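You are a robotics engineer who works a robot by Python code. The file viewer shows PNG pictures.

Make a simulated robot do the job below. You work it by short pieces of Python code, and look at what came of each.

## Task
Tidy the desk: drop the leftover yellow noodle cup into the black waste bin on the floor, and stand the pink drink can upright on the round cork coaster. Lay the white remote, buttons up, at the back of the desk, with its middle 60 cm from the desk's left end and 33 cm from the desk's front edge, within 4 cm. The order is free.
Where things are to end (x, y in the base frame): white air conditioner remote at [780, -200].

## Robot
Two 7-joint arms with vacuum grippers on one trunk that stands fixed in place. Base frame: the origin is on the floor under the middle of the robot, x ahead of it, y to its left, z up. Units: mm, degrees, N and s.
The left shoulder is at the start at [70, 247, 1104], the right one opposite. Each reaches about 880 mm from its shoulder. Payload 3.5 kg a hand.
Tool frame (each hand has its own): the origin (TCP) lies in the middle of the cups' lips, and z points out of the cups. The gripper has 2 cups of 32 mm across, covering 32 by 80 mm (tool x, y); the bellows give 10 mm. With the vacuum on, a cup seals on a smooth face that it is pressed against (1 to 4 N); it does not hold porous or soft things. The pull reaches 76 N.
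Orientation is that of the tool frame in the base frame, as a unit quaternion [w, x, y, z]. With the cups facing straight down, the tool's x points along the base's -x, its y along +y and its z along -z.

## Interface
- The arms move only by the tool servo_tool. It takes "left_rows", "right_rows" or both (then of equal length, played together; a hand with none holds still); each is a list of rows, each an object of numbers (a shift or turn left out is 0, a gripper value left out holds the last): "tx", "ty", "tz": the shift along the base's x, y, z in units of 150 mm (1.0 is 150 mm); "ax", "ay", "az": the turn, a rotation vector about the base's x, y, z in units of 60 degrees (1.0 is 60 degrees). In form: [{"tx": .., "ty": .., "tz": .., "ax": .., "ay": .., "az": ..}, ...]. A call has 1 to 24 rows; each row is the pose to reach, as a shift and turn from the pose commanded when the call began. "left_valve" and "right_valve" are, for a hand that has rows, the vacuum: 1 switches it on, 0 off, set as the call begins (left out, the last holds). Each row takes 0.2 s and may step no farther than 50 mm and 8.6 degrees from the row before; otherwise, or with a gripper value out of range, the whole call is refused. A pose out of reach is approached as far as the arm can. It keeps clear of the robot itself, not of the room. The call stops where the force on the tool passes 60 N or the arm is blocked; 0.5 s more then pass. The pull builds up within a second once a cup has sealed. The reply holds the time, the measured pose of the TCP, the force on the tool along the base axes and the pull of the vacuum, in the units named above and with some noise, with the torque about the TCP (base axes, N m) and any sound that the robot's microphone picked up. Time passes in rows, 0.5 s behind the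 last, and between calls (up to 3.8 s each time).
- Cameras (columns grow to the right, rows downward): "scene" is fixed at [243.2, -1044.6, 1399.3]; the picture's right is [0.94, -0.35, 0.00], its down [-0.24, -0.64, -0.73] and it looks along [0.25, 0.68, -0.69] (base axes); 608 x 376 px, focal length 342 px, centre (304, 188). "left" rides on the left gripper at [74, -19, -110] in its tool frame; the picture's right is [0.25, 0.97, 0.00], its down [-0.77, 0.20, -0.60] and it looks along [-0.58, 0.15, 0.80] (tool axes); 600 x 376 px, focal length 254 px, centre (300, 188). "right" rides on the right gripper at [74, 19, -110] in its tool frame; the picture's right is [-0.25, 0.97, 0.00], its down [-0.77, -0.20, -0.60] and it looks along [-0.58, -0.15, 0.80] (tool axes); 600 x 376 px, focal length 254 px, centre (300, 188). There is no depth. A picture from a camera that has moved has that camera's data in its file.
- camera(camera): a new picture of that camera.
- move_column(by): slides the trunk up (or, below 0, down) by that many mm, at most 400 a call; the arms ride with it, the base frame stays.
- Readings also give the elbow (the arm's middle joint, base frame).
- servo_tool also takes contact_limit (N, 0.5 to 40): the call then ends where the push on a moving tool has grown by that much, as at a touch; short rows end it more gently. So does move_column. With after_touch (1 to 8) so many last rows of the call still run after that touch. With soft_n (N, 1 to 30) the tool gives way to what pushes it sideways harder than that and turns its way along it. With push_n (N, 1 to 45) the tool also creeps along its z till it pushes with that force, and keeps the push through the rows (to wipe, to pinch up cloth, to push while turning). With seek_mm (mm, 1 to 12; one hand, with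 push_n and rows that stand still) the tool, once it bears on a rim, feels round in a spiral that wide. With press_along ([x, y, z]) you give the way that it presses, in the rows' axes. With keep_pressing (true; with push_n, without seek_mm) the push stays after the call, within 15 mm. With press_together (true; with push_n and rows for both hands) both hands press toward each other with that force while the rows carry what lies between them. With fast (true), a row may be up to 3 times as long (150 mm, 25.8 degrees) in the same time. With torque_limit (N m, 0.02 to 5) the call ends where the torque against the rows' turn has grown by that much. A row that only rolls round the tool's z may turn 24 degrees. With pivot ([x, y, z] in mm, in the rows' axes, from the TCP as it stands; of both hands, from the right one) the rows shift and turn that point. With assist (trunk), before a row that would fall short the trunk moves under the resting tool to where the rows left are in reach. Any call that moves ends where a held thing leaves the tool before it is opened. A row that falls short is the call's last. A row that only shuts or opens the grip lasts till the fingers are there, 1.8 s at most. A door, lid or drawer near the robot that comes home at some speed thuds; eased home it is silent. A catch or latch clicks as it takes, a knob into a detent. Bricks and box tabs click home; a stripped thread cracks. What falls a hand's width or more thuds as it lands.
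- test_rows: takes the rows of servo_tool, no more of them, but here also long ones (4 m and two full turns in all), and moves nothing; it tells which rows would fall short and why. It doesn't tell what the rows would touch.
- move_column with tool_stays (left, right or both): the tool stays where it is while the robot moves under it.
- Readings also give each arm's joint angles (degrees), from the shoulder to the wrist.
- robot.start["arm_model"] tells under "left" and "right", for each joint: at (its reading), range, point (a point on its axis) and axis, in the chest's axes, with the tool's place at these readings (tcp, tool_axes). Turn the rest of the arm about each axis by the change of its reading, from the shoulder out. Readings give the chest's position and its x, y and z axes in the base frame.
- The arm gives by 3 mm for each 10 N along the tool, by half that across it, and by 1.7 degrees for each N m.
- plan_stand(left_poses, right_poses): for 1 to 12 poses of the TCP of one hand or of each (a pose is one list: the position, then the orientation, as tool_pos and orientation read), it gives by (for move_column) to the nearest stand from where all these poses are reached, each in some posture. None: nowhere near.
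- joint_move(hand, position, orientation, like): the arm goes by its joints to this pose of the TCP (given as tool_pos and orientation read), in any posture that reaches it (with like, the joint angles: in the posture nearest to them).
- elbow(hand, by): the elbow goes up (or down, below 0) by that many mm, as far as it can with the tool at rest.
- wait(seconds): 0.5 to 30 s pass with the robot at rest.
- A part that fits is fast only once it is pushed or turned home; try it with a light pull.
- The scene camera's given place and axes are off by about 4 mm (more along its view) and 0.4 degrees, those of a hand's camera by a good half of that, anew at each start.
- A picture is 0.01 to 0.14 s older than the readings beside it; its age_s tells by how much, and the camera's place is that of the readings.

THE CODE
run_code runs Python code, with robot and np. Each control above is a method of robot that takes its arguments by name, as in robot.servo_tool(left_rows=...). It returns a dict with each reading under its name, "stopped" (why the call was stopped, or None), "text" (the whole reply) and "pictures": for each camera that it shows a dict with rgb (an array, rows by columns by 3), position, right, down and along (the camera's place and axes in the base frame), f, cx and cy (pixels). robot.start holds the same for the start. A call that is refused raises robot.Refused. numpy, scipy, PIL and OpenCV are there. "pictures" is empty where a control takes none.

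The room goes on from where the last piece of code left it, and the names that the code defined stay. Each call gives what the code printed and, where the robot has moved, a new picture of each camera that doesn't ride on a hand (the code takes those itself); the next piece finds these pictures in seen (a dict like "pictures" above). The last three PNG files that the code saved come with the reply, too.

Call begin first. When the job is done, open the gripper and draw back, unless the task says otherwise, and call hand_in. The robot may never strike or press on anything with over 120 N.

Request:
begin()

```text
The code runs in /workdir/runs/start0.
clock: 0.0
left_tool_pos: [381.8, -72.7, 1001.8]
left_orientation: [0.0, 0.0, 1.0, 0.0]
left_contact_force: [-0.2, 0.0, 0.0]
left_torque: [0.01, -0.01, 0.0]
left_pull: 0.1
left_joint angles: [135.0, -4.8, 72.9, 105.3, 56.1, -37.6, 24.8]
left_elbow: [326.2, 185.2, 1349.3]
right_tool_pos: [412.3, -494.7, 1072.3]
right_orientation: [0.0, -0.001, 1.0, 0.0]
right_contact_force: [-0.3, 0.0, -0.7]
right_torque: [0.0, 0.01, 0.05]
right_pull: 0.1
right_joint angles: [154.7, -0.5, -53.3, 108.1, -33.9, -51.4, -22.7]
right_elbow: [240.4, -268.5, 1419.0]
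trunk travel left (down, up): [-600.0, 240.0]
chest position: [0.4, -0.1, 1104.2]
chest axes: [[1.0, -0.0002, -0.0001], [0.0002, 1.0, 0.0002], [0.0001, -0.0002, 1.0]]
at 0 s; pictures: scene
```

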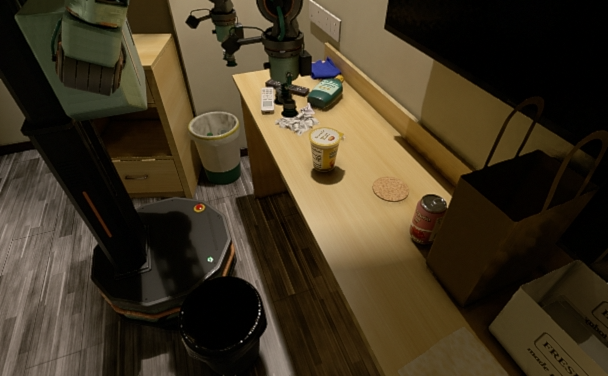

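```python
from PIL import Image
import json
def save(p,name,s=2):
    im=Image.fromarray(np.asarray(p['rgb']).astype(np.uint8))
    im=im.resize((im.width*s,im.height*s),Image.LANCZOS); im.save(name)
P={}
for c in ['scene','left','right']:
    r=robot.camera(camera=c)
    P[c]=r['pictures'][c]
    save(P[c],c+'.png',3 if c=='scene' else 2)
    print(c,{k:v for k,v in P[c].items() if k!='rgb'})
print(robot.start.keys())
print(robot.start['arm_model'])
```

```text
scene {'position': array([  243.2, -1044.6,  1399.3]), 'right': array([ 0.9368, -0.35  ,  0.    ]), 'down': array([-0.2406, -0.6441, -0.7261]), 'along': array([ 0.2541,  0.6802, -0.6876]), 'f': 341.5, 'cx': 304.0, 'cy': 188.0, 'age_s': 0.041}
left {'position': array([ 307.6,  -90.9, 1111.2]), 'right': array([-0.2525,  0.9676,  0.0013]), 'down': array([0.7709, 0.2004, 0.6047]), 'along': array([ 0.5848,  0.1537, -0.7965]), 'f': 254.3, 'cx': 300.0, 'cy': 188.0, 'age_s': 0.04}
right {'position': array([ 337.1, -475.3, 1181.7]), 'right': array([2.539e-01, 9.672e-01, 6.000e-04]), 'down': array([ 0.7716, -0.203 ,  0.603 ]), 'along': array([ 0.5833, -0.1526, -0.7978]), 'f': 254.3, 'cx': 300.0, 'cy': 188.0, 'age_s': 0.023}
dict_keys(['stopped', 'text', 'clock', 'left_tool_pos', 'left_orientation', 'left_contact_force', 'left_torque', 'left_pull', 'left_joint angles', 'left_elbow', 'right_tool_pos', 'right_orientation', 'right_contact_force', 'right_torque', 'right_pull', 'right_joint angles', 'right_elbow', 'trunk travel left (down, up)', 'chest position', 'chest axes', 'pictures', 'arm_model'])
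{'left': {'at': [135.04, -4.84, 72.86, 105.33, 56.09, -37.59, 24.84], 'range': [[-66.0, 170.0], [-23.0, 147.0], [-147.0, 147.0], [2.0, 144.0], [-84.0, 84.0], [-115.0, 115.0], [-172.0, 172.0]], 'point': [[69.9, 174.4, 0.1], [69.9, 246.9, 0.0], [145.3, 237.9, 75.6], [326.0, 187.2, 243.7], [338.2, -52.6, 149.5], [381.2, -72.5, 87.9], [381.2, -72.5, 32.9]], 'axis': [[0.0, -1.0, 0.0002], [-0.7078, 0.0001, 0.7065], [-0.7039, 0.0842, -0.7052], [0.6939, 0.2935, -0.6576], [0.719, -0.333, 0.6101], [-0.4202, -0.9074, -0.0001], [0.0, -0.0001, 1.0]], 'slides': [False, False, False, False, False, False, False], 'tcp': [381.2, -72.5, -102.1], 'tool_axes': [[-1.0, 0.0001, 0.0], [0.0001, 1.0, 0.0001], [0.0, 0.0001, -1.0]]}, 'right': {'at': [154.69, -0.51, -53.34, 108.08, -33.91, -51.44, -22.69], 'range': [[-66.0, 170.0], [-23.0, 147.0], [-147.0, 147.0], [2.0, 144.0], [-84.0, 84.0], [-115.0, 115.0], [-172.0, 172.0]], 'point': [[69.9, -174.0, 0.1], [69.9, -246.5, 0.1], [115.6, -245.6, 97.0], [239.4, -268.2, 315.4], [355.4, -471.7, 207.3], [411.5, -495.2, 158.9], [411.5, -495.2, 103.9]], 'axis': [[0.0, -1.0, 0.0002], [0.9041, -0.0001, -0.4273], [0.4273, 0.009, 0.904], [0.723, 0.597, -0.3477], [-0.5747, 0.2404, -0.7822], [-0.3862, -0.9224, 0.0002], [0.0004, -0.0004, -1.0]], 'slides': [False, False, False, False, False, False, False], 'tcp': [411.5, -495.2, -31.1], 'tool_axes': [[-1.0, 0.0004, -0.0004], [0.0004, 1.0, -0.0004], [0.0004, -0.0004, -1.0]]}}
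at 0 s; pictures: scene.png, left.png, right.png
```

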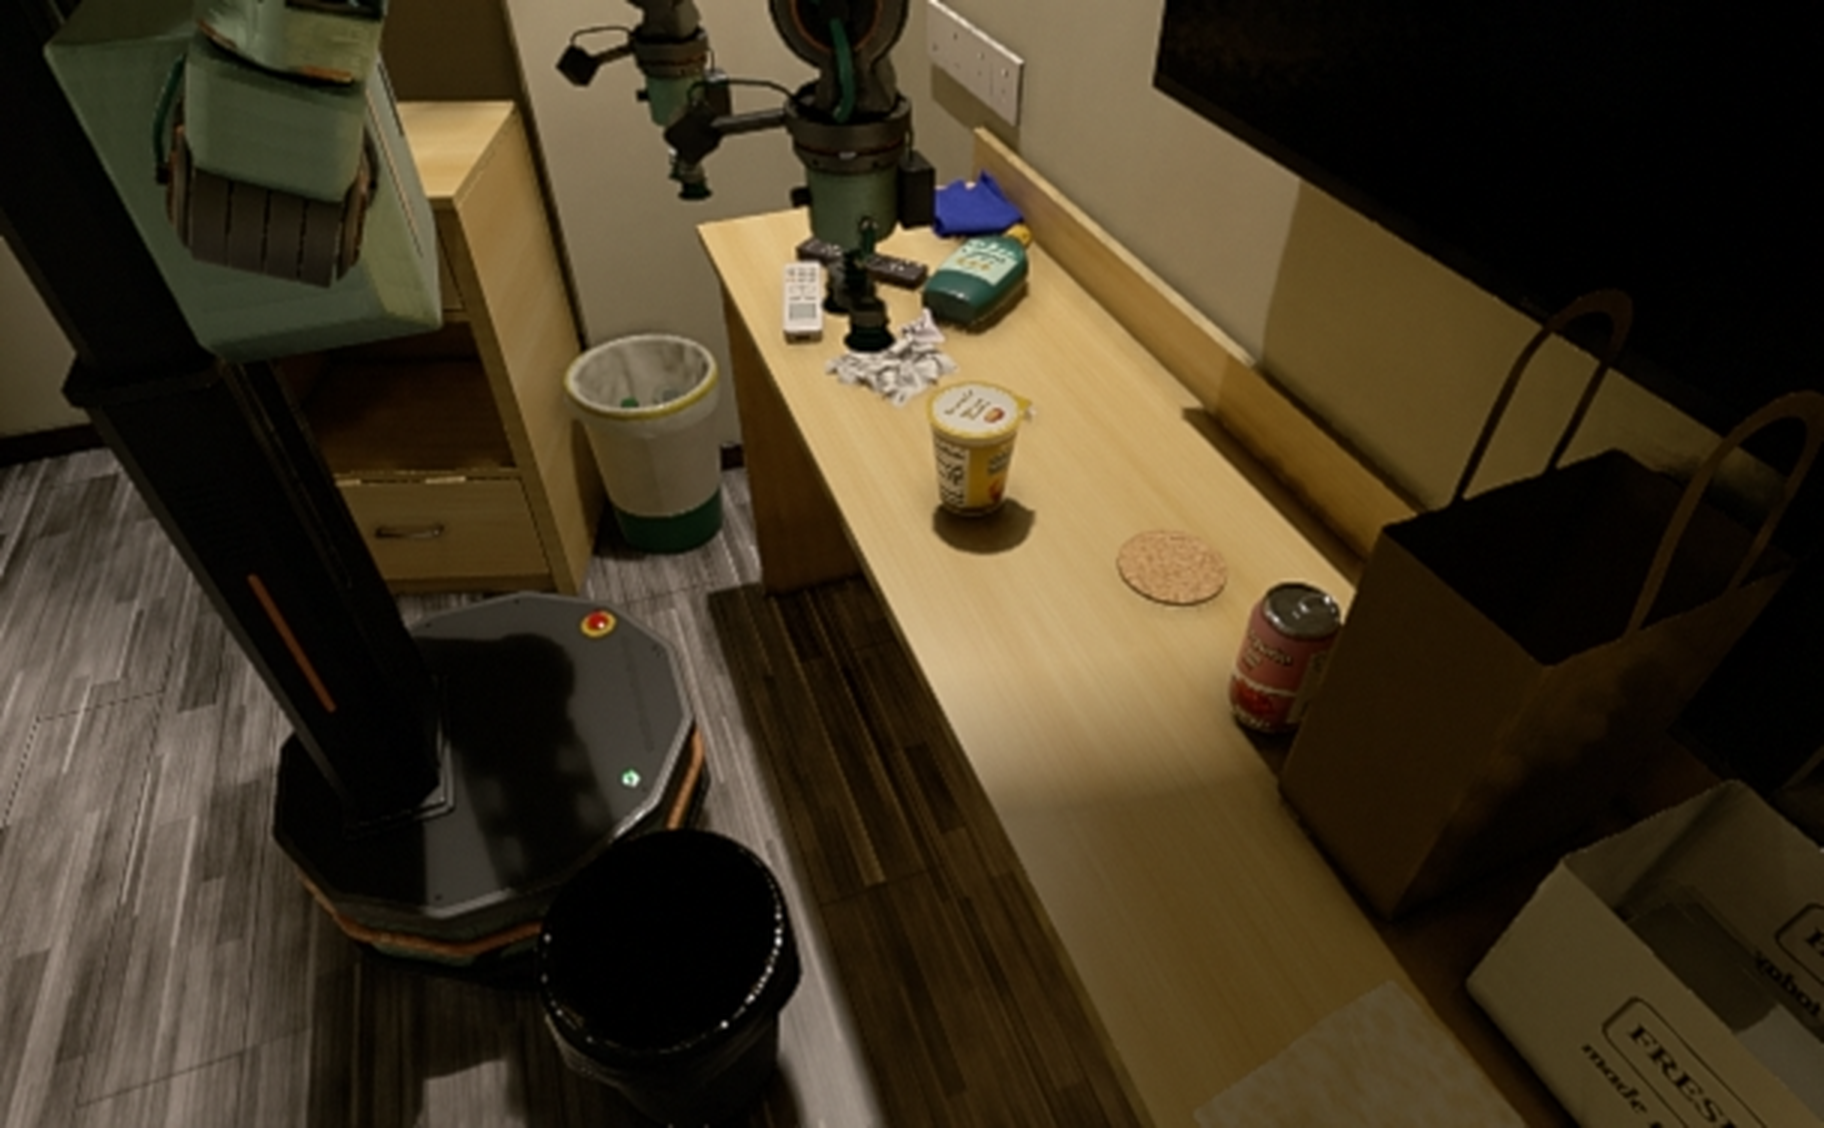

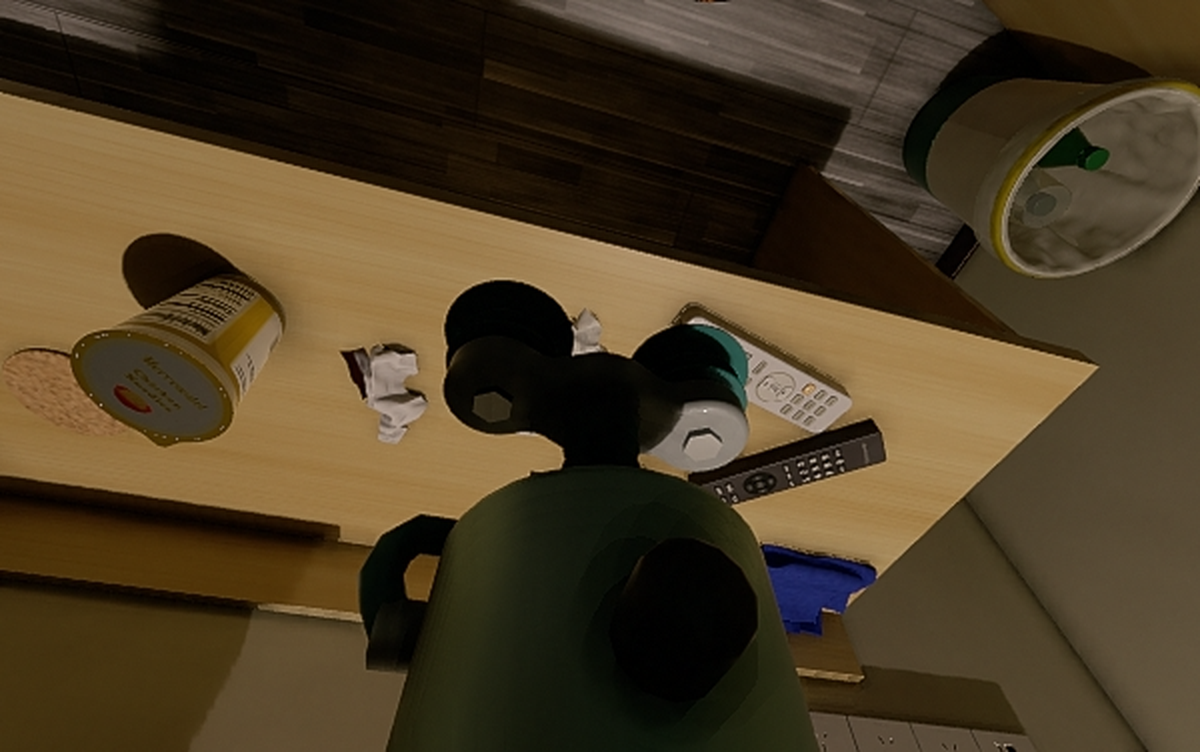

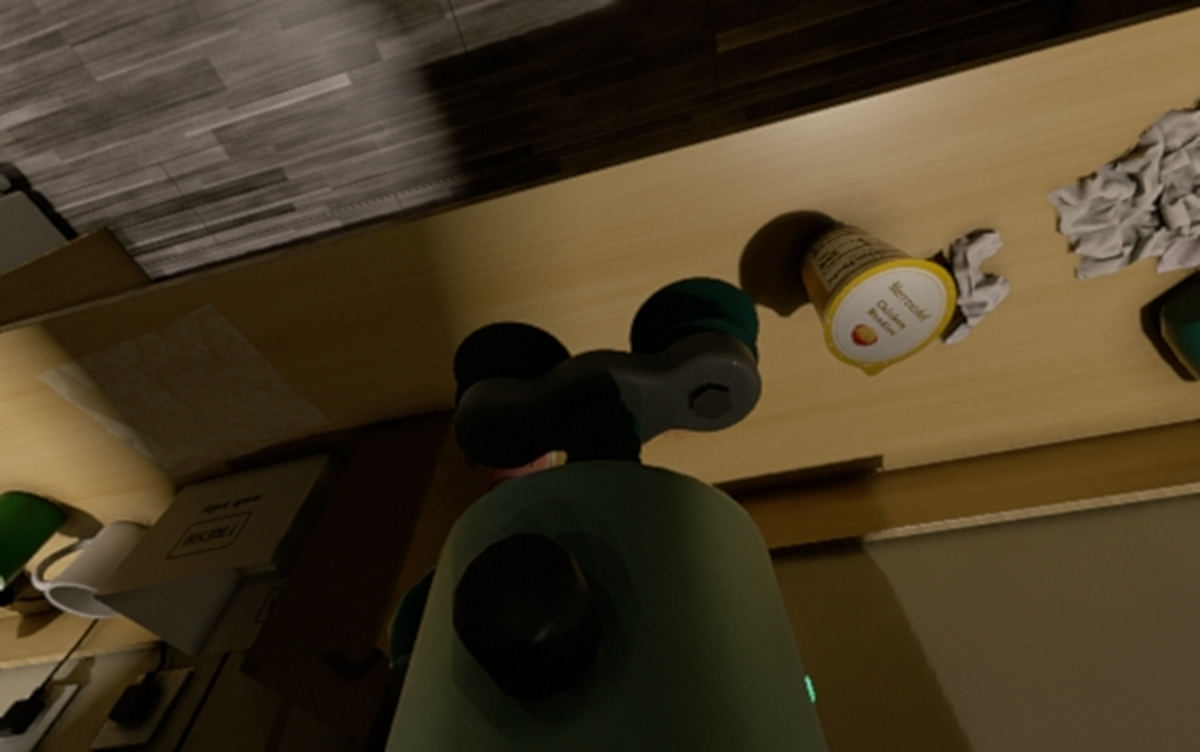

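```python
def ray(p,u,v):
    d=np.array(p['along'])+np.array(p['right'])*(u-p['cx'])/p['f']+np.array(p['down'])*(v-p['cy'])/p['f']
    return np.array(p['position'],float),d/np.linalg.norm(d)
def rs(p,u,v,s): return ray(p,(u+.5)/s-.5,(v+.5)/s-.5)
def tri(*rays):
    A=np.zeros((3,3));b=np.zeros(3)
    for o,d in rays:
        M=np.eye(3)-np.outer(d,d);A+=M;b+=M@o
    x=np.linalg.solve(A,b)
    return x.round(1),[round(float(np.linalg.norm(np.cross(x-o,d))),1) for o,d in rays]
def onz(r,z):
    o,d=r; return (o+d*(z-o[2])/d[2]).round(1)
def proj(p,X):
    d=np.array(X,float)-p['position'];z=d@p['along']
    return np.array([p['cx']+p['f']*(d@p['right'])/z,p['cy']+p['f']*(d@p['down'])/z])
S,L,R=P['scene'],P['left'],P['right']
print('cup lid',tri(rs(S,973,410,3),rs(L,152,385,2),rs(R,890,314,2)))
print('corner',tri(rs(S,697,226,3),rs(L,1098,366,2)))
print('coaster',tri(rs(S,1172,567,3),rs(L,68,393,2)))
print('remote far',tri(rs(S,802,264,3),rs(L,836,415,2)))
for z in (720,740,760):
  print(z)
  for n,uv in dict(corner=(697,226),edge=(1140,1120),coaster=(1172,567),can=(1268,705),rem1=(802,264),rem2=(802,333),back=(1183,408)).items():
    print('  ',n,onz(rs(S,*uv,3),z))
for z in (250,300,350): print('bin',z,onz(rs(S,665,940,3),z))
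```

```text
cup lid (array([ 575.4, -318.5,  850.8]), [4.9, 2.6, 3.5])
corner (array([458. , 440.3, 716. ]), [6.7, 6.7])
coaster (array([ 709.4, -485.6,  749.5]), [3.0, 3.0])
remote far (array([553.3, 200.9, 752.1]), [5.2, 5.2])
720
   corner [450. 424. 720.]
   edge [ 451.4 -885.2  720. ]
   coaster [ 726.7 -462.5  720. ]
   can [ 714.4 -638.   720. ]
   rem1 [563. 255. 720.]
   rem2 [512.1  77.2 720. ]
   back [ 877.2 -235.2  720. ]
740
   corner [443.9 380.8 740. ]
   edge [ 445.3 -889.8  740. ]
   coaster [ 712.5 -479.6  740. ]
   can [ 700.6 -650.   740. ]
   rem1 [553.6 216.8 740. ]
   rem2 [504.2  44.2 740. ]
   back [ 858.5 -259.1  740. ]
760
   corner [437.9 337.5 760. ]
   edge [ 439.2 -894.5  760. ]
   coaster [ 698.3 -496.7  760. ]
   can [ 686.7 -662.   760. ]
   rem1 [544.2 178.5 760. ]
   rem2 [496.3  11.2 760. ]
   back [ 839.8 -282.9  760. ]
bin 250 [ 170.  -406.7  250. ]
bin 300 [ 173.2 -434.4  300. ]
bin 350 [ 176.4 -462.2  350. ]
at 0 s; pictures: none, as the robot has not moved
```

```python
from scipy.spatial.transform import Rotation as Rot
def q2R(q): return Rot.from_quat([q[1],q[2],q[3],q[0]])
def R2q(R):
    x,y,z,w=R.as_quat(); return [float(w),float(x),float(y),float(z)]
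DOWN=q2R([0,0,1,0])
def yaw(a): return Rot.from_euler('z',a,degrees=True)*DOWN
last=dict(robot.start)
def upd(r):
    for k,v in r.items():
        if k not in('pictures',): last[k]=v
    return r
def pose(h): return np.array(last[h+'_tool_pos'],float),q2R(last[h+'_orientation'])
def st(h,r=None):
    r=r or last
    print(h,'t',r.get('clock'),'pos',r[h+'_tool_pos'],'q',r[h+'_orientation'],'F',r[h+'_contact_force'],'T',r[h+'_torque'],'pull',r[h+'_pull'],'stop',r.get('stopped'))
def mkrows(h,pos,R=None,step=30,astep=6,ease=True):
    p0,R0=pose(h)
    dp=np.array(pos,float)-p0
    rv=np.zeros(3) if R is None else (R*R0.inv()).as_rotvec(degrees=True)
    n=max(np.linalg.norm(dp)/step,np.linalg.norm(rv)/astep)
    if ease:
        n=int(np.ceil(n*1.35))+1
        t=np.arange(1,n+1)/n
        s=0.4*t+0.6*(0.5-0.5*np.cos(np.pi*t))
    else:
        n=max(1,int(np.ceil(n))); s=np.arange(1,n+1)/n
    return dp,rv,s
def torows(dp,rv,s):
    return [dict(tx=float(dp[0]*k/150),ty=float(dp[1]*k/150),tz=float(dp[2]*k/150),ax=float(rv[0]*k/60),ay=float(rv[1]*k/60),az=float(rv[2]*k/60)) for k in s]
def move(h,pos,R=None,step=40,astep=7.5,ease=True,quiet=False,**kw):
    dp,rv,s=mkrows(h,pos,R,step,astep,ease)
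    base=0
    for i in range(0,len(s),24):
        ss=s[i:i+24]
        r=upd(robot.servo_tool(**{h+'_rows':torows(dp,rv,ss-base)},**kw))
        base=ss[-1]
        if r['stopped']: break
    if not quiet: st(h,r)
    extra=[l for l in r['text'].split('\n') if not l.startswith(('left_','right_','clock','chest','trunk'))]
    if extra: print('   ',extra)
    return r
def test(h,pos,R=None):
    dp,rv,s=mkrows(h,pos,R,60,15,False)
    r=robot.test_rows(**{h+'_rows':torows(dp,rv,s)}); print(r['text'])
def cam(c,name=None,s=2,gain=None):
    p=robot.camera(camera=c)['pictures'][c]
    if name:
        a=np.asarray(p['rgb']).astype(float)
        if gain: a=255*(a/255)**gain
        save({'rgb':a},name,s)
    return p
def crop(p,box,name,s=6,gain=None):
    a=np.asarray(p['rgb']).astype(float)
    if gain: a=255*(a/255)**gain
    im=Image.fromarray(a.astype(np.uint8)).crop(box)
    im.resize((im.width*s,im.height*s),Image.BICUBIC).save(name)
test('left',[520,130,900],DOWN); test('right',[575,-320,980],DOWN)
r=move('left',[520,130,900],DOWN)
print(r['text'])
move('right',[575,-320,980],DOWN)
L1=cam('left','l.png');R1=cam('right','r.png')
```

```text
every row is in reach
every row is in reach
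left t 2.5 pos [519.7, 130.8, 899.8] q [0.0, 0.0, 1.0, 0.0] F [0.1, 0.6, 0.6] T [0.0, 0.0, 0.02] pull 0.1 stop None
    ["left joints allow a turn about the tool's z of: [180.0, -180.0]"]
clock: 2.5
left_tool_pos: [519.7, 130.8, 899.8]
left_orientation: [0.0, 0.0, 1.0, 0.0]
left_contact_force: [0.1, 0.6, 0.6]
left_torque: [0.0, 0.0, 0.02]
left_pull: 0.1
left_joint angles: [125.5, 14.9, 47.0, 103.5, 50.9, -26.2, -5.4]
left_elbow: [364.8, 316.0, 1291.7]
right_tool_pos: [412.5, -494.8, 1072.1]
right_orientation: [0.0, -0.001, 1.0, 0.0]
right_contact_force: [0.0, -1.0, 1.6]
right_torque: [0.05, 0.0, 0.04]
right_pull: 0.0
right_joint angles: [154.6, -0.5, -53.3, 108.1, -33.9, -51.4, -22.7]
right_elbow: [239.2, -269.8, 1421.4]
left joints allow a turn about the tool's z of: [180.0, -180.0]
trunk travel left (down, up): [-600.0, 240.0]
chest position: [0.4, 0.0, 1104.5]
chest axes: [[1.0, 0.0, -0.0001], [0.0, 1.0, 0.0001], [0.0001, -0.0001, 1.0]]
right t 5.1 pos [574.7, -321.6, 980.6] q [0.0, -0.001, 1.0, 0.0] F [0.7, -0.1, 0.3] T [-0.05, -0.01, -0.02] pull 0.0 stop None
    ["right joints allow a turn about the tool's z of: [210.0, -200.0]"]
at 5 s; pictures: scene, l.png, r.png
```

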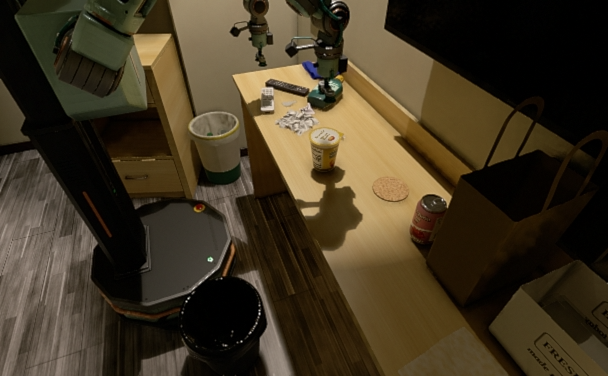

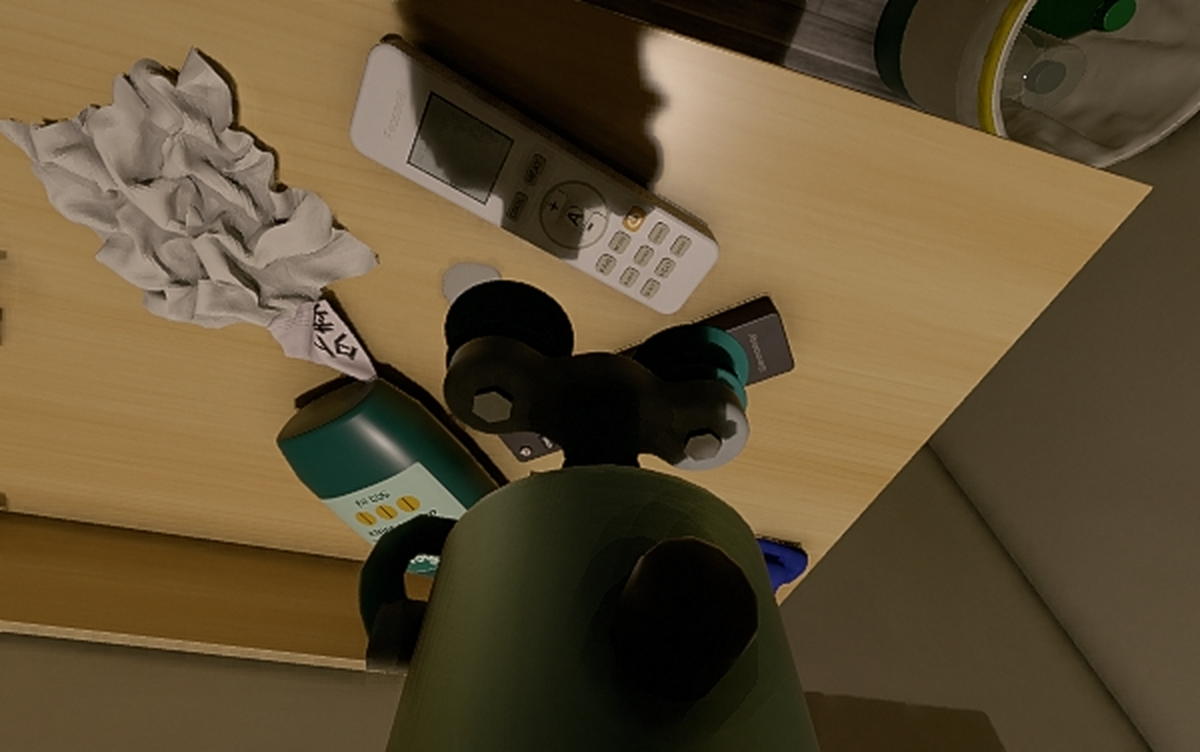

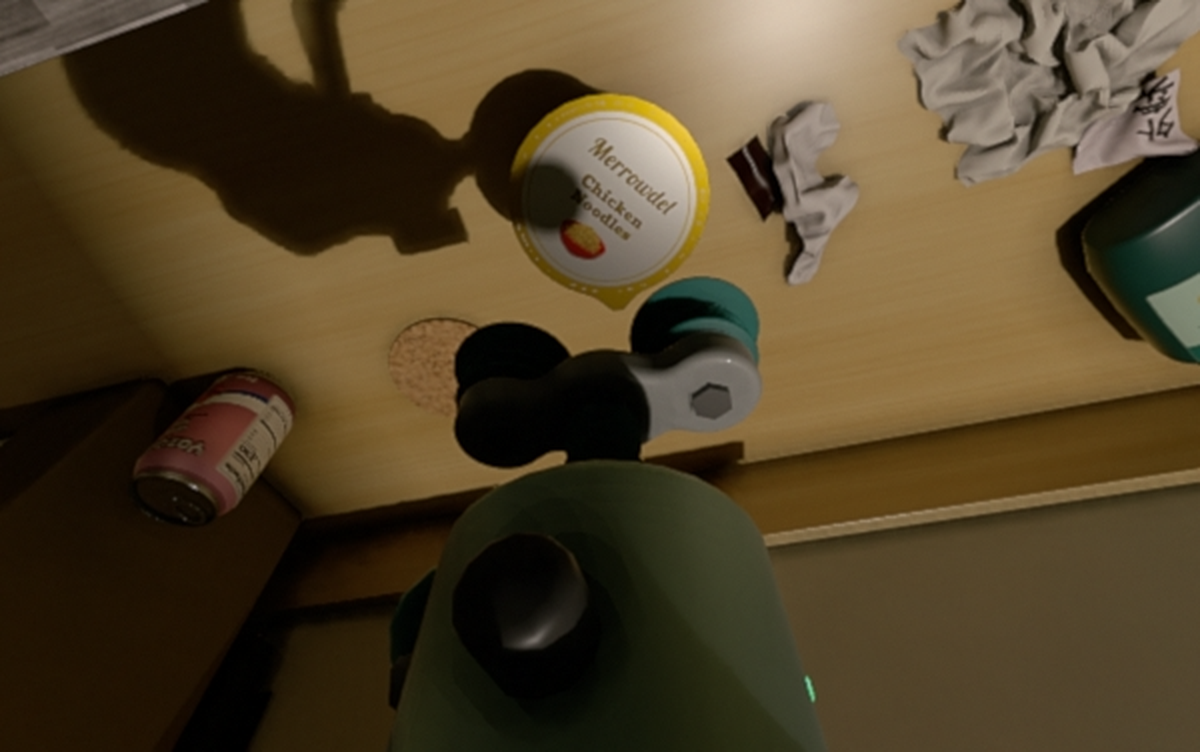

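```python
print('bowl',tri(rs(R,864,334,2),rs(R1,582,239,2),rs(L,133,399,2),rs(S,994,414,3)))
print('bowl R',tri(rs(R,864,334,2),rs(R1,582,239,2)))
print('tab',tri(rs(R,872,375,2),rs(R1,618,309,2)))
print('corner',tri(rs(L1,1152,187,2),rs(L,1098,366,2)))
print('power',tri(rs(L1,634,218,2),rs(L,810,391,2)))
print('A',tri(rs(L1,574,215,2),rs(L,776,386,2)))
def circ(pts):
    pts=np.array(pts)[:,:2]
    A=np.c_[2*pts,np.ones(len(pts))];b=(pts**2).sum(1)
    c=np.linalg.lstsq(A,b,rcond=None)[0]
    r=np.sqrt(c[2]+c[0]**2+c[1]**2)
    return c[:2].round(1),round(r,1),(np.linalg.norm(pts-c[:2],axis=1)-r).round(1)
import cv2
for z in (840,845,850):
    print(z,circ([onz(rs(R1,u,v,2),z) for u,v in [(610,94),(511,180),(709,200),(680,122),(540,122),(535,260),(680,268)]]))
crop(L1,(160,0,380,170),'a.png',6,0.7)
crop(R1,(50,170,170,280),'b.png',8,0.6)
```

```text
bowl (array([ 590.7, -334.2,  851. ]), [1.3, 0.8, 2.8, 3.8])
bowl R (array([ 590.2, -333.8,  852.8]), [0.8, 0.8])
tab (array([ 631.7, -326. ,  853.8]), [0.6, 0.6])
corner (array([451.2, 397.5, 750.9]), [0.3, 0.3])
power (array([522.2, 147.4, 778.7]), [0.1, 0.1])
A (array([529.2, 120.9, 772.7]), [0.7, 0.7])
840 (array([ 583.2, -318.2]), np.float64(48.8), array([-0.1,  0.2, -0.6, -0.2,  0.5, -0.6,  0.8]))
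845 (array([ 581.6, -317.8]), np.float64(47.8), array([-0.1,  0.2, -0.6, -0.2,  0.4, -0.7,  0.8]))
850 (array([ 579.9, -317.5]), np.float64(46.8), array([-0.1,  0.1, -0.6, -0.1,  0.4, -0.6,  0.8]))
at 5 s; pictures: a.png, b.png
```

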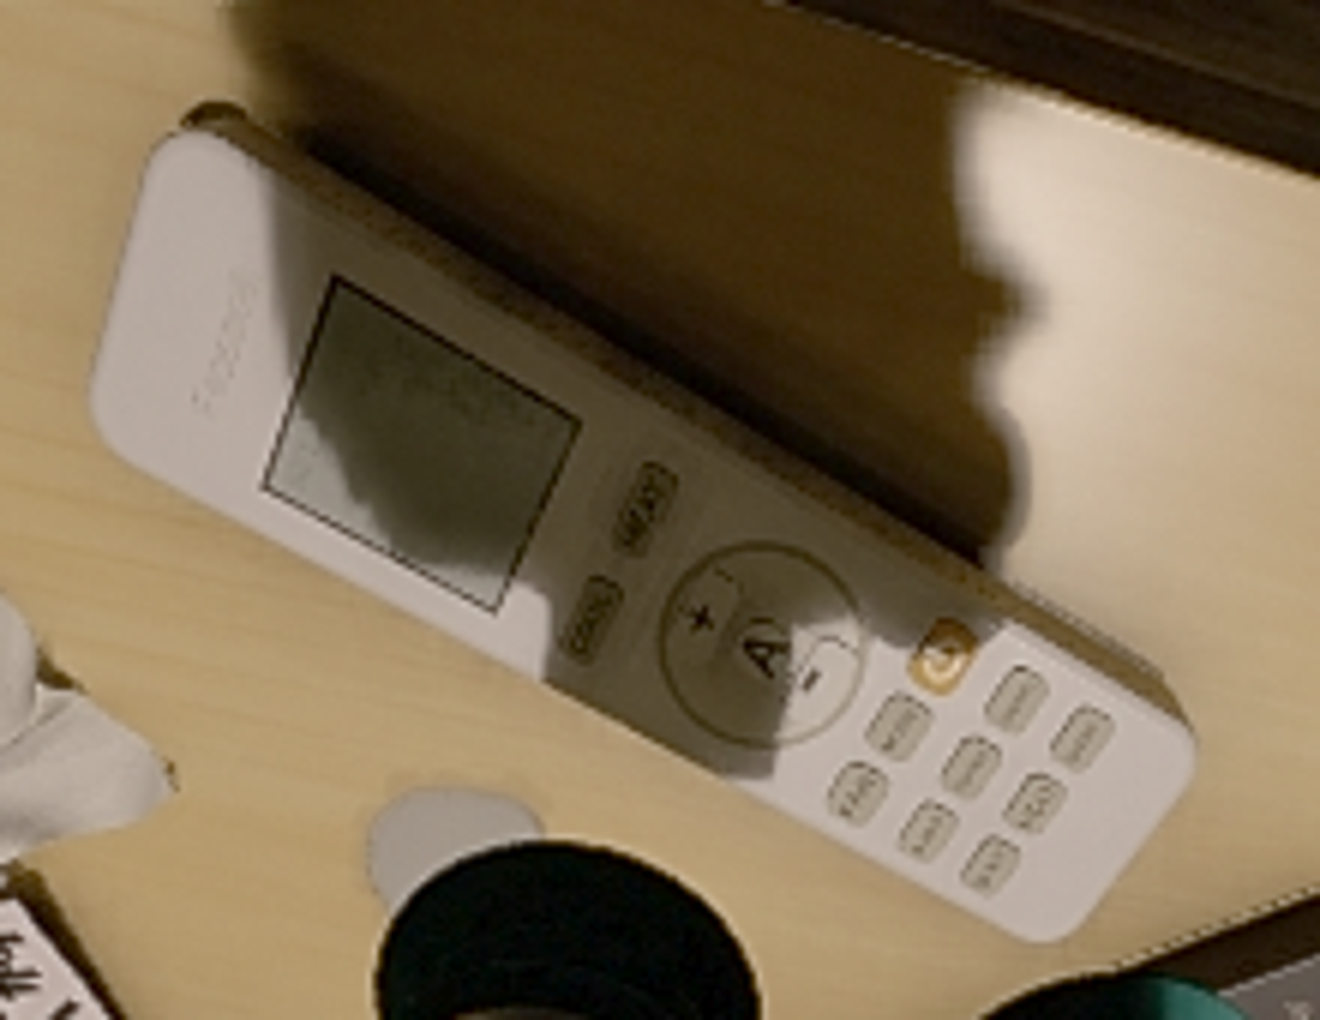

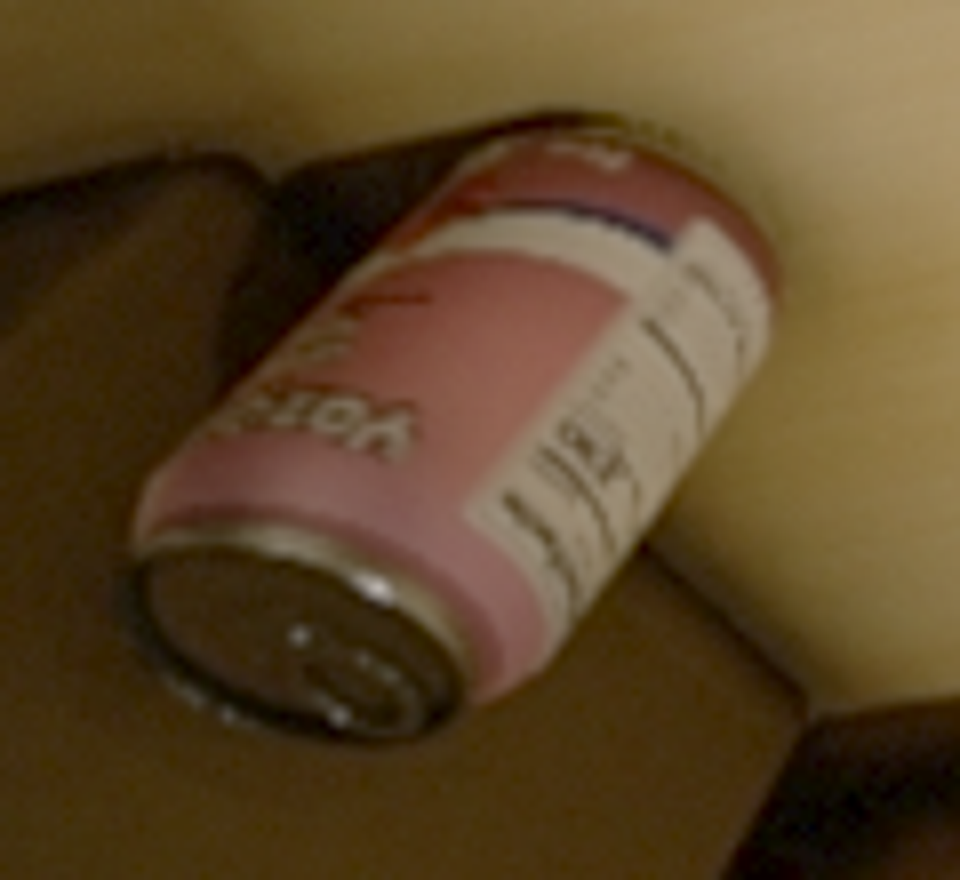

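```python
Z=750
for n,uv in dict(bagFL=(1281,790),bagFR=(1390,918),coaster=(1172,567),corner=(697,226),edge=(1140,1120)).items():
    print(n,onz(rs(S,*uv,3),Z))
print('bagFL R1',onz(rs(R1,160,380,2),Z),'bagBL',onz(rs(R1,302,518,2),Z))
print('back R1',onz(rs(R1,745,463,2),Z),onz(rs(R1,1190,392,2),Z))
print('can top',tri(rs(S,1302,608,3),rs(R1,175,499,2)))
for z in (950,1000,1030,1060):
    print(z,[onz(rs(S,*uv,3),z) for uv in [(1385,528),(1548,665),(1618,452),(1790,565)]])
def ony(r,y):
    o,d=r; return (o+d*(y-o[1])/d[1]).round(1)
def onx(r,x):
    o,d=r; return (o+d*(x-o[0])/d[0]).round(1)
for x in (860,880,900): print('TV',onx(rs(S,1155,85,3),x),onx(rs(S,1500,305,3),x))
for z in (260,300,340):
    print('bin',z,circ([onz(rs(S,u,v,3),z) for u,v in [(690,829),(542,950),(790,930),(640,1052),(740,1020),(590,865),(765,860)]]))
crop(S,(160,260,290,376),'a.png',8,0.45)
crop(S,(360,80,608,320),'b.png',5,0.55)
```

```text
bagFL [ 655.4 -728.   750. ]
bagFR [ 663.7 -840.1  750. ]
coaster [ 705.4 -488.2  750. ]
corner [440.9 359.1 750. ]
edge [ 442.2 -892.2  750. ]
bagFL R1 [ 659.9 -727.2  750. ] bagBL [ 852.8 -721.5  750. ]
back R1 [ 885.3 -258.4  750. ] [892.  117.2 750. ]
can top (array([ 694.5, -654.2,  861.5]), [1.7, 1.7])
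950 [array([ 714.9, -676.3,  950. ]), array([ 723.8, -807.4,  950. ]), array([ 927.5, -667.1,  950. ]), array([ 933.2, -795.9,  950. ])]
1000 [array([ 662.4, -717.2, 1000. ]), array([ 670.3, -833.8, 1000. ]), array([ 851.4, -709.1, 1000. ]), array([ 856.5, -823.6, 1000. ])]
1030 [array([ 630.9, -741.8, 1030. ]), array([ 638.2, -849.6, 1030. ]), array([ 805.7, -734.3, 1030. ]), array([ 810.4, -840.2, 1030. ])]
1060 [array([ 599.4, -766.4, 1060. ]), array([ 606.1, -865.5, 1060. ]), array([ 760. , -759.5, 1060. ]), array([ 764.3, -856.8, 1060. ])]
TV [ 860.  -101.4 1034.9] [ 860.  -579.  1034.9]
TV [ 880.   -70.8 1023.1] [ 880.  -563.9 1023.1]
TV [ 900.   -40.3 1011.3] [ 900.  -548.8 1011.2]
bin 260 (array([ 175.5, -403.2]), np.float64(140.7), array([-2.8,  2.8,  2.7, -3.8,  0.9,  0.5, -0.3]))
bin 300 (array([ 177.9, -425.7]), np.float64(135.7), array([-2.7,  2.7,  2.6, -3.7,  0.8,  0.5, -0.3]))
bin 340 (array([ 180.3, -448.2]), np.float64(130.8), array([-2.6,  2.6,  2.5, -3.5,  0.8,  0.4, -0.3]))
at 5 s; pictures: a.png, b.png
```

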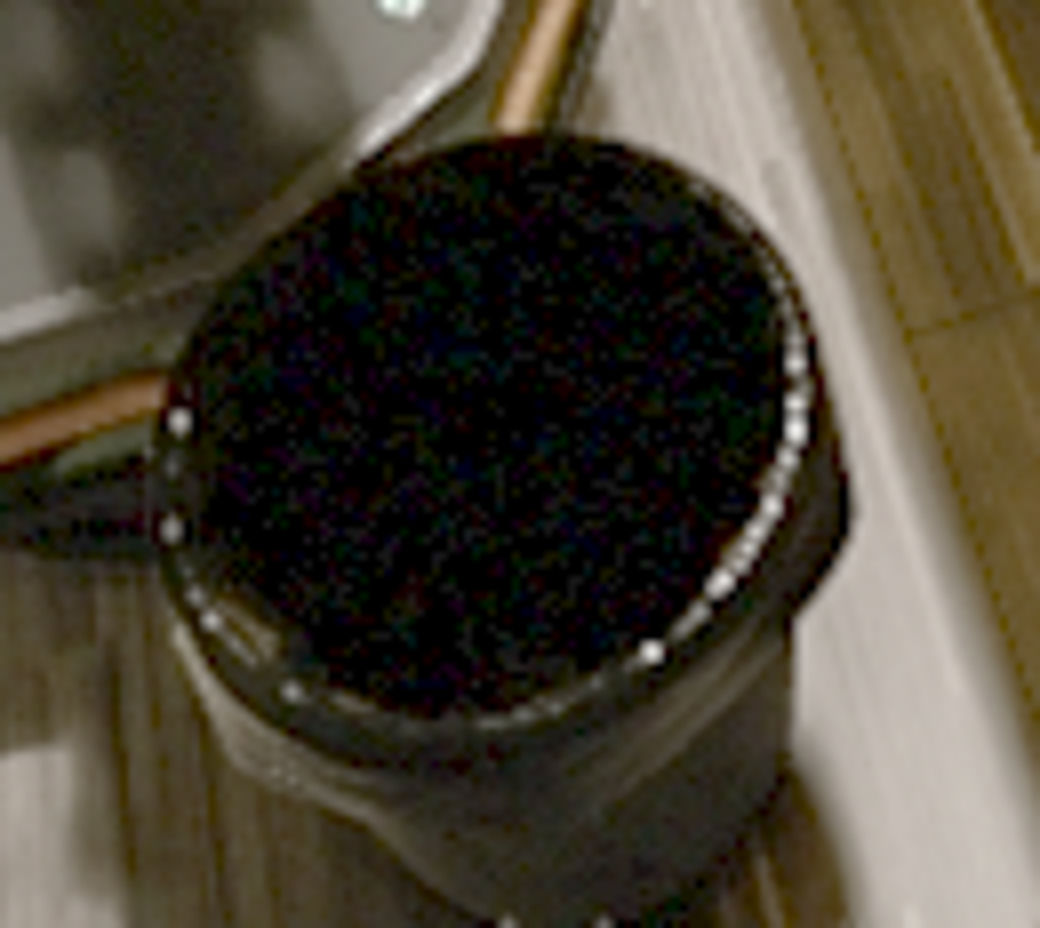

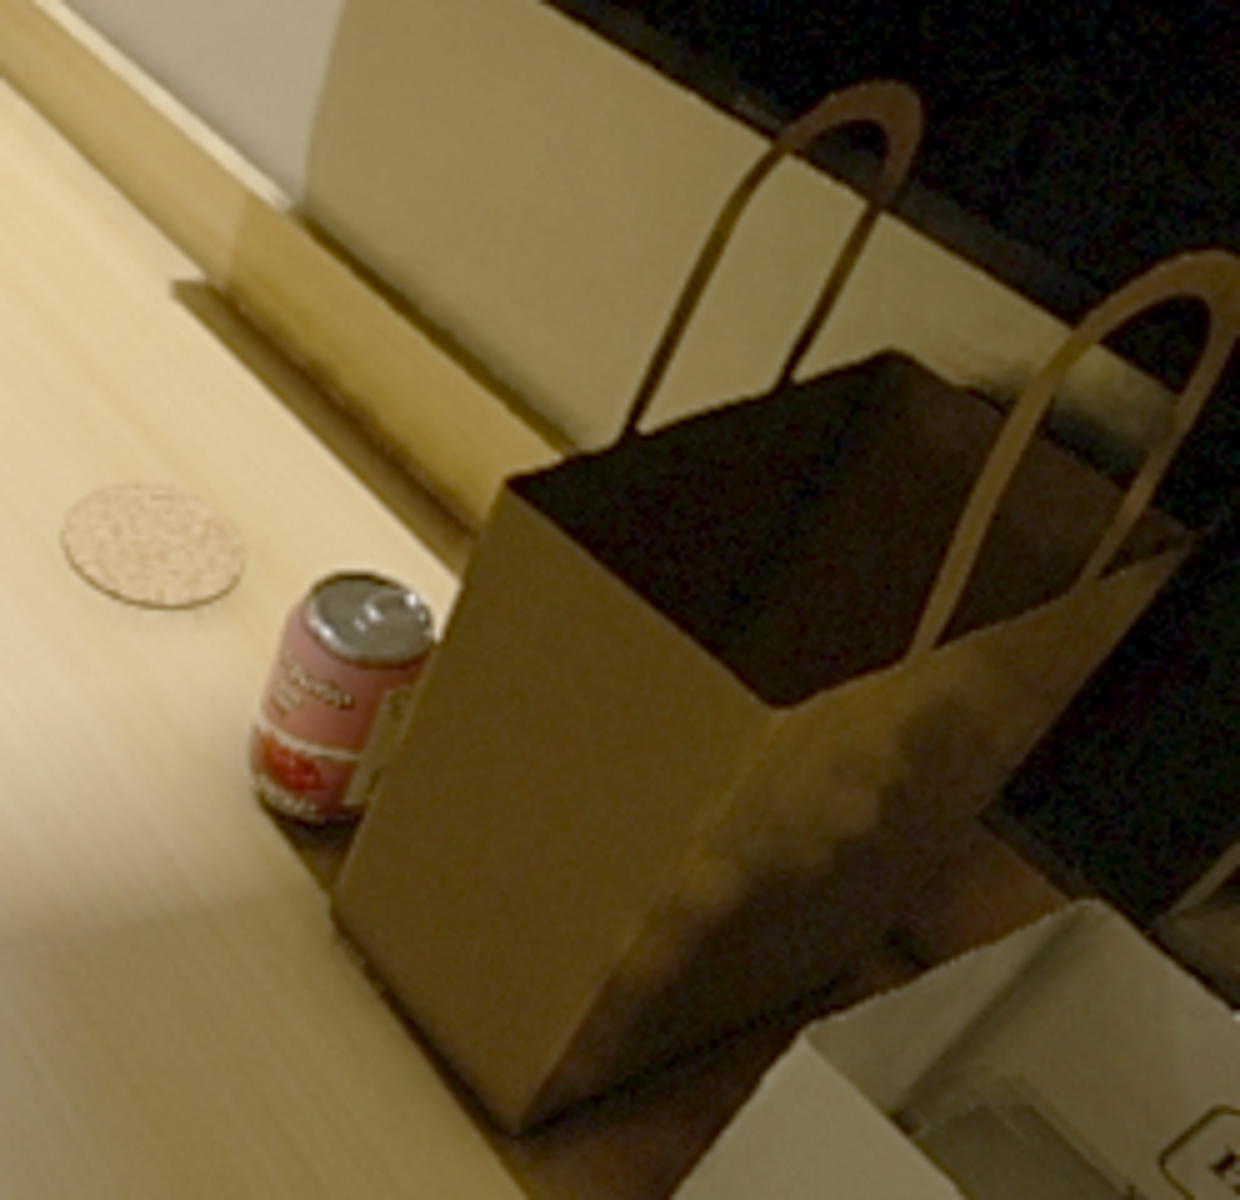

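```python
test('right',[300,-460,950],DOWN)
move('right',[330,-460,960],DOWN)
test('right',[200,-450,700],DOWN)
move('right',[230,-450,740],DOWN)
print(last['right_joint angles'],last['right_elbow'],last['chest position'])
R2=cam('right','r.png',2,0.6)
```

```text
every row is in reach
right t 7.8 pos [328.7, -460.5, 959.3] q [0.001, -0.001, 1.0, 0.0] F [-0.3, 0.8, -0.7] T [-0.01, -0.03, 0.01] pull 0.0 stop None
    ["right joints allow a turn about the tool's z of: [210.0, -130.0]"]
every row is in reach
right t 10.3 pos [230.4, -448.8, 741.1] q [-0.001, 0.005, 1.0, 0.0] F [-0.4, 0.5, 0.4] T [0.0, -0.03, 0.02] pull 0.1 stop None
    ["right joints allow a turn about the tool's z of: [220.0, -120.0]"]
[117.9, 24.8, -42.5, 137.1, -28.2, 16.6, -49.6] [360.5, -416.8, 1228.8] [-0.2, -0.8, 1103.2]
at 10 s; pictures: scene, r.png
```

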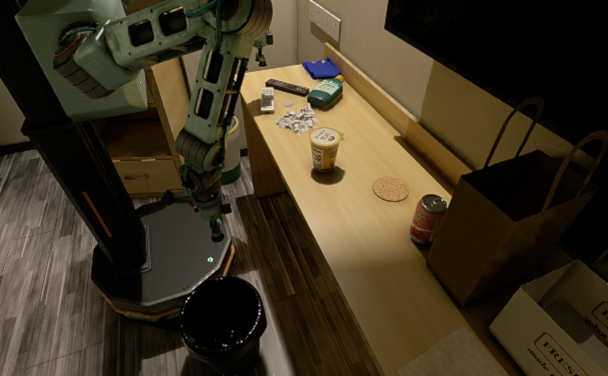

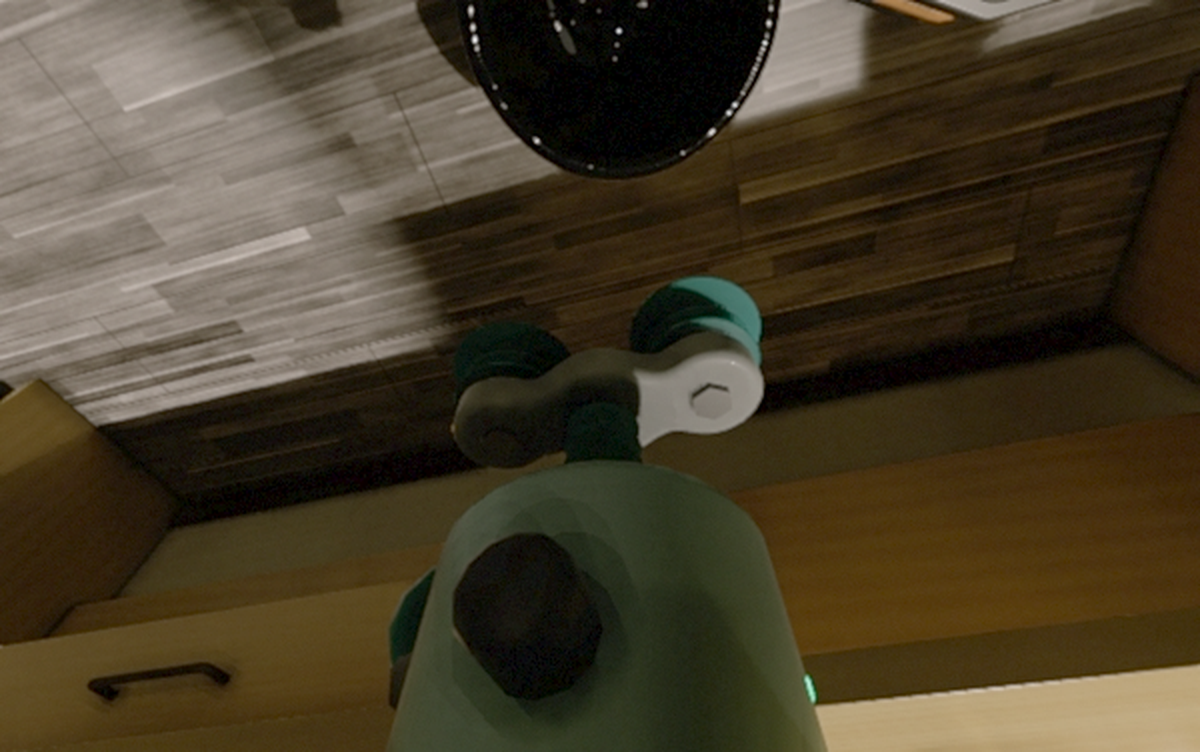

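```python
for z in (260,280,300,320,340):
    print(z,'hand',circ([onz(rs(R2,u,v,2),z) for u,v in [(468,10),(476,50),(503,106),(537,141),(592,168),(683,153),(713,133),(752,78),(772,10)]])[:2],
      'scene',circ([onz(ray(S,160+(u+.5)/8-.5,260+(v+.5)/8-.5),z) for u,v in [(180,420),(172,528),(210,620),(292,692),(500,720),(652,652),(722,583),(775,503),(797,425),(793,350),(720,210)]])[:2])
test('right',[180,-435,330],DOWN)
```

```text
260 hand (array([ 176.7, -415.3]), np.float64(143.6)) scene (array([ 169.8, -404.3]), np.float64(134.8))
280 hand (array([ 176. , -415.8]), np.float64(138.7)) scene (array([ 171.1, -415.6]), np.float64(132.4))
300 hand (array([ 175.3, -416.3]), np.float64(133.9)) scene (array([ 172.3, -426.8]), np.float64(130.1))
320 hand (array([ 174.6, -416.8]), np.float64(129.0)) scene (array([ 173.6, -438. ]), np.float64(127.7))
340 hand (array([ 173.9, -417.3]), np.float64(124.2)) scene (array([ 174.9, -449.3]), np.float64(125.3))
every row is in reach
at 10 s; pictures: scene
```

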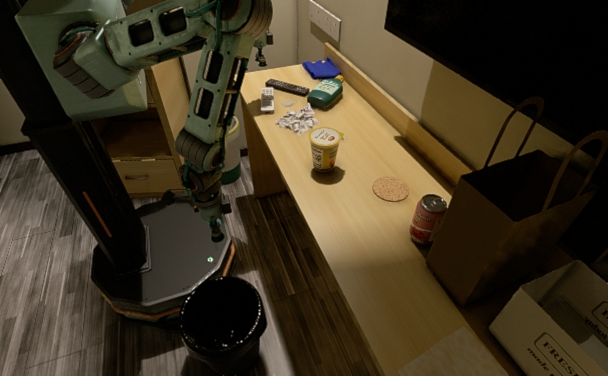

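```python
test('right',[175,-417,200],DOWN)
test('right',[175,-417,130],DOWN)
move('right',[330,-430,950],DOWN)
move('right',[579,-317.5,930],DOWN)
move('right',[579,-317.5,885],DOWN)
R3=cam('right','r.png',2)
print('bowl',proj(R3,[590.2,-333.8,852.8])*2)
```

```text
right hand would fall short: row 10 (row 10: the arm is stretched; short by 52.0 mm and 0.0 degrees; the last pose is in reach with the trunk moved by -150.0 mm; with assist the robot looks for a place from which the rows are in reach)
right hand would fall short: row 9, 10, 11 (row 9: the arm is stretched; short by 14.0 mm and 0.0 degrees; the last pose is in reach with the trunk moved by -200.0 mm; with assist the robot looks for a place from which the rows are in reach)
right t 12.6 pos [330.2, -430.1, 951.1] q [0.0, 0.0, 1.0, -0.001] F [0.2, 0.4, 1.0] T [0.01, 0.04, -0.01] pull 0.0 stop None
    ["right joints allow a turn about the tool's z of: [200.0, -140.0]"]
right t 15.2 pos [579.4, -317.9, 928.6] q [0.0, 0.0, 1.0, 0.0] F [-0.7, -0.3, -0.1] T [-0.02, 0.02, 0.02] pull 0.1 stop None
    ["right joints allow a turn about the tool's z of: [210.0, -200.0]"]
right t 16.2 pos [579.5, -316.6, 883.1] q [0.0, 0.0, 1.0, 0.0] F [0.1, 0.6, -0.6] T [0.01, -0.02, 0.01] pull 0.1 stop None
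    ["right joints allow a turn about the tool's z of: [210.0, -200.0]"]
bowl [562.07617655 342.76912604]
at 16 s; pictures: scene, r.png
```

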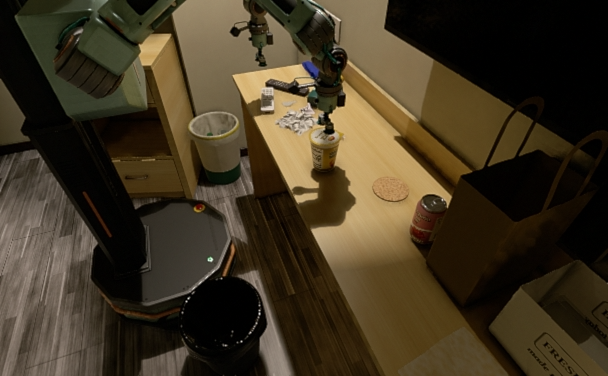

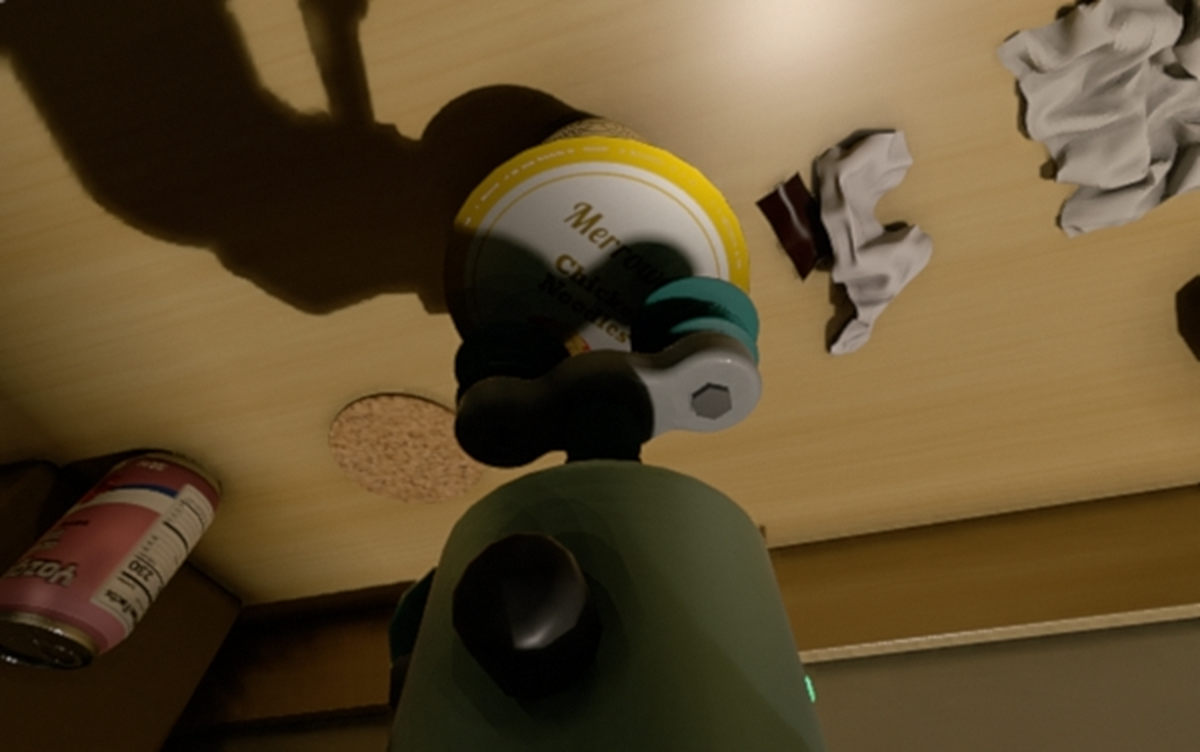

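```python
for z in (850,853,856):
    print(z,circ([onz(rs(R3,u,v,2),z) for u,v in [(600,136),(443,270),(749,270),(700,172),(500,166),(456,215),(735,215),(455,325)]]))
print(tri(rs(R3,581,214,2),rs(R1,600,150,2)))
print('coaster',circ([onz(rs(R3,u,v,2),754) for u,v in [(385,394),(329,438),(345,405),(360,483),(420,503),(465,494),(440,403)]]))
move('right',[578.5,-317.5,865],DOWN)
r=move('right',[578.5,-317.5,843],DOWN,step=2,ease=False,contact_limit=4)
```

```text
850 (array([ 578.3, -319. ]), np.float64(47.7), array([-0.2,  0.1, -0. ,  0. , -0.1,  0.3,  0.1, -0.2]))
853 (array([ 576.8, -318.7]), np.float64(46.7), array([-0.3,  0.1,  0. ,  0. , -0. ,  0.2,  0.1, -0.2]))
856 (array([ 575.2, -318.2]), np.float64(45.7), array([-0.3,  0.1, -0. ,  0.1, -0.1,  0.3,  0.1, -0.2]))
(array([ 558.8, -318. ,  828.8]), [1.1, 1.1])
coaster (array([ 708.3, -482.4]), np.float64(51.3), array([-0.7, -0. ,  0.5, -0.2,  0.3, -0.2,  0.3]))
right t 17.1 pos [578.0, -317.6, 866.2] q [0.0, 0.0, 1.0, 0.0] F [0.6, -0.4, -1.0] T [-0.01, 0.0, -0.02] pull 0.1 stop None
    ["right joints allow a turn about the tool's z of: [210.0, -200.0]"]
right t 20.0 pos [577.7, -318.0, 849.8] q [0.001, 0.0, 1.0, 0.0] F [-1.5, 0.2, 3.8] T [-0.04, 0.01, 0.04] pull 0.0 stop stopped in row 12 (right hand): the force on the tool changed by as much as was asked; the commanded pose now lies on the row's line, as far along as the tool got
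    ["right joints allow a turn about the tool's z of: [210.0, -200.0]", "stopped in row 12 (right hand): the force on the tool changed by as much as was asked; the commanded pose now lies on the row's line, as far along as the tool got"]
at 20 s; pictures: scene
```

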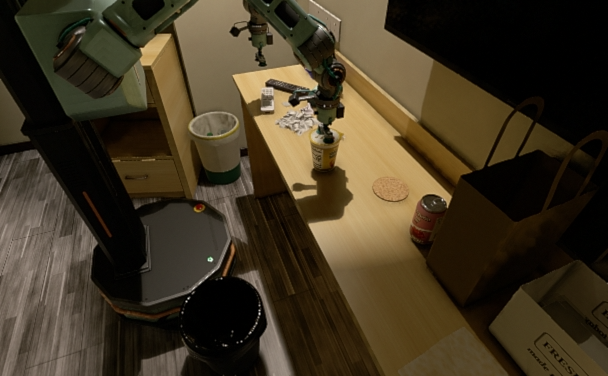

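```python
def valve(h,v,n=4):
    r=upd(robot.servo_tool(**{h+'_rows':[{'tx':0}]*n,h+'_valve':v})); st(h,r)
    extra=[l for l in r['text'].split('\n') if not l.startswith(('left','right','clock','chest','trunk'))]
    if extra: print('   ',extra)
    return r
def wait(h,s=1):
    r=upd(robot.wait(seconds=s)); st(h,r)
    extra=[l for l in r['text'].split('\n') if not l.startswith(('left','right','clock','chest','trunk'))]
    if extra: print('   ',extra)
    return r
valve('right',1,5)
R4=cam('right','r.png',2)
```

```text
right t 21.7 pos [577.6, -317.9, 849.6] q [0.001, 0.001, 1.0, -0.001] F [-0.2, -0.4, 2.0] T [0.03, -0.02, -0.01] pull 75.2 stop None
at 22 s; pictures: scene, r.png
```

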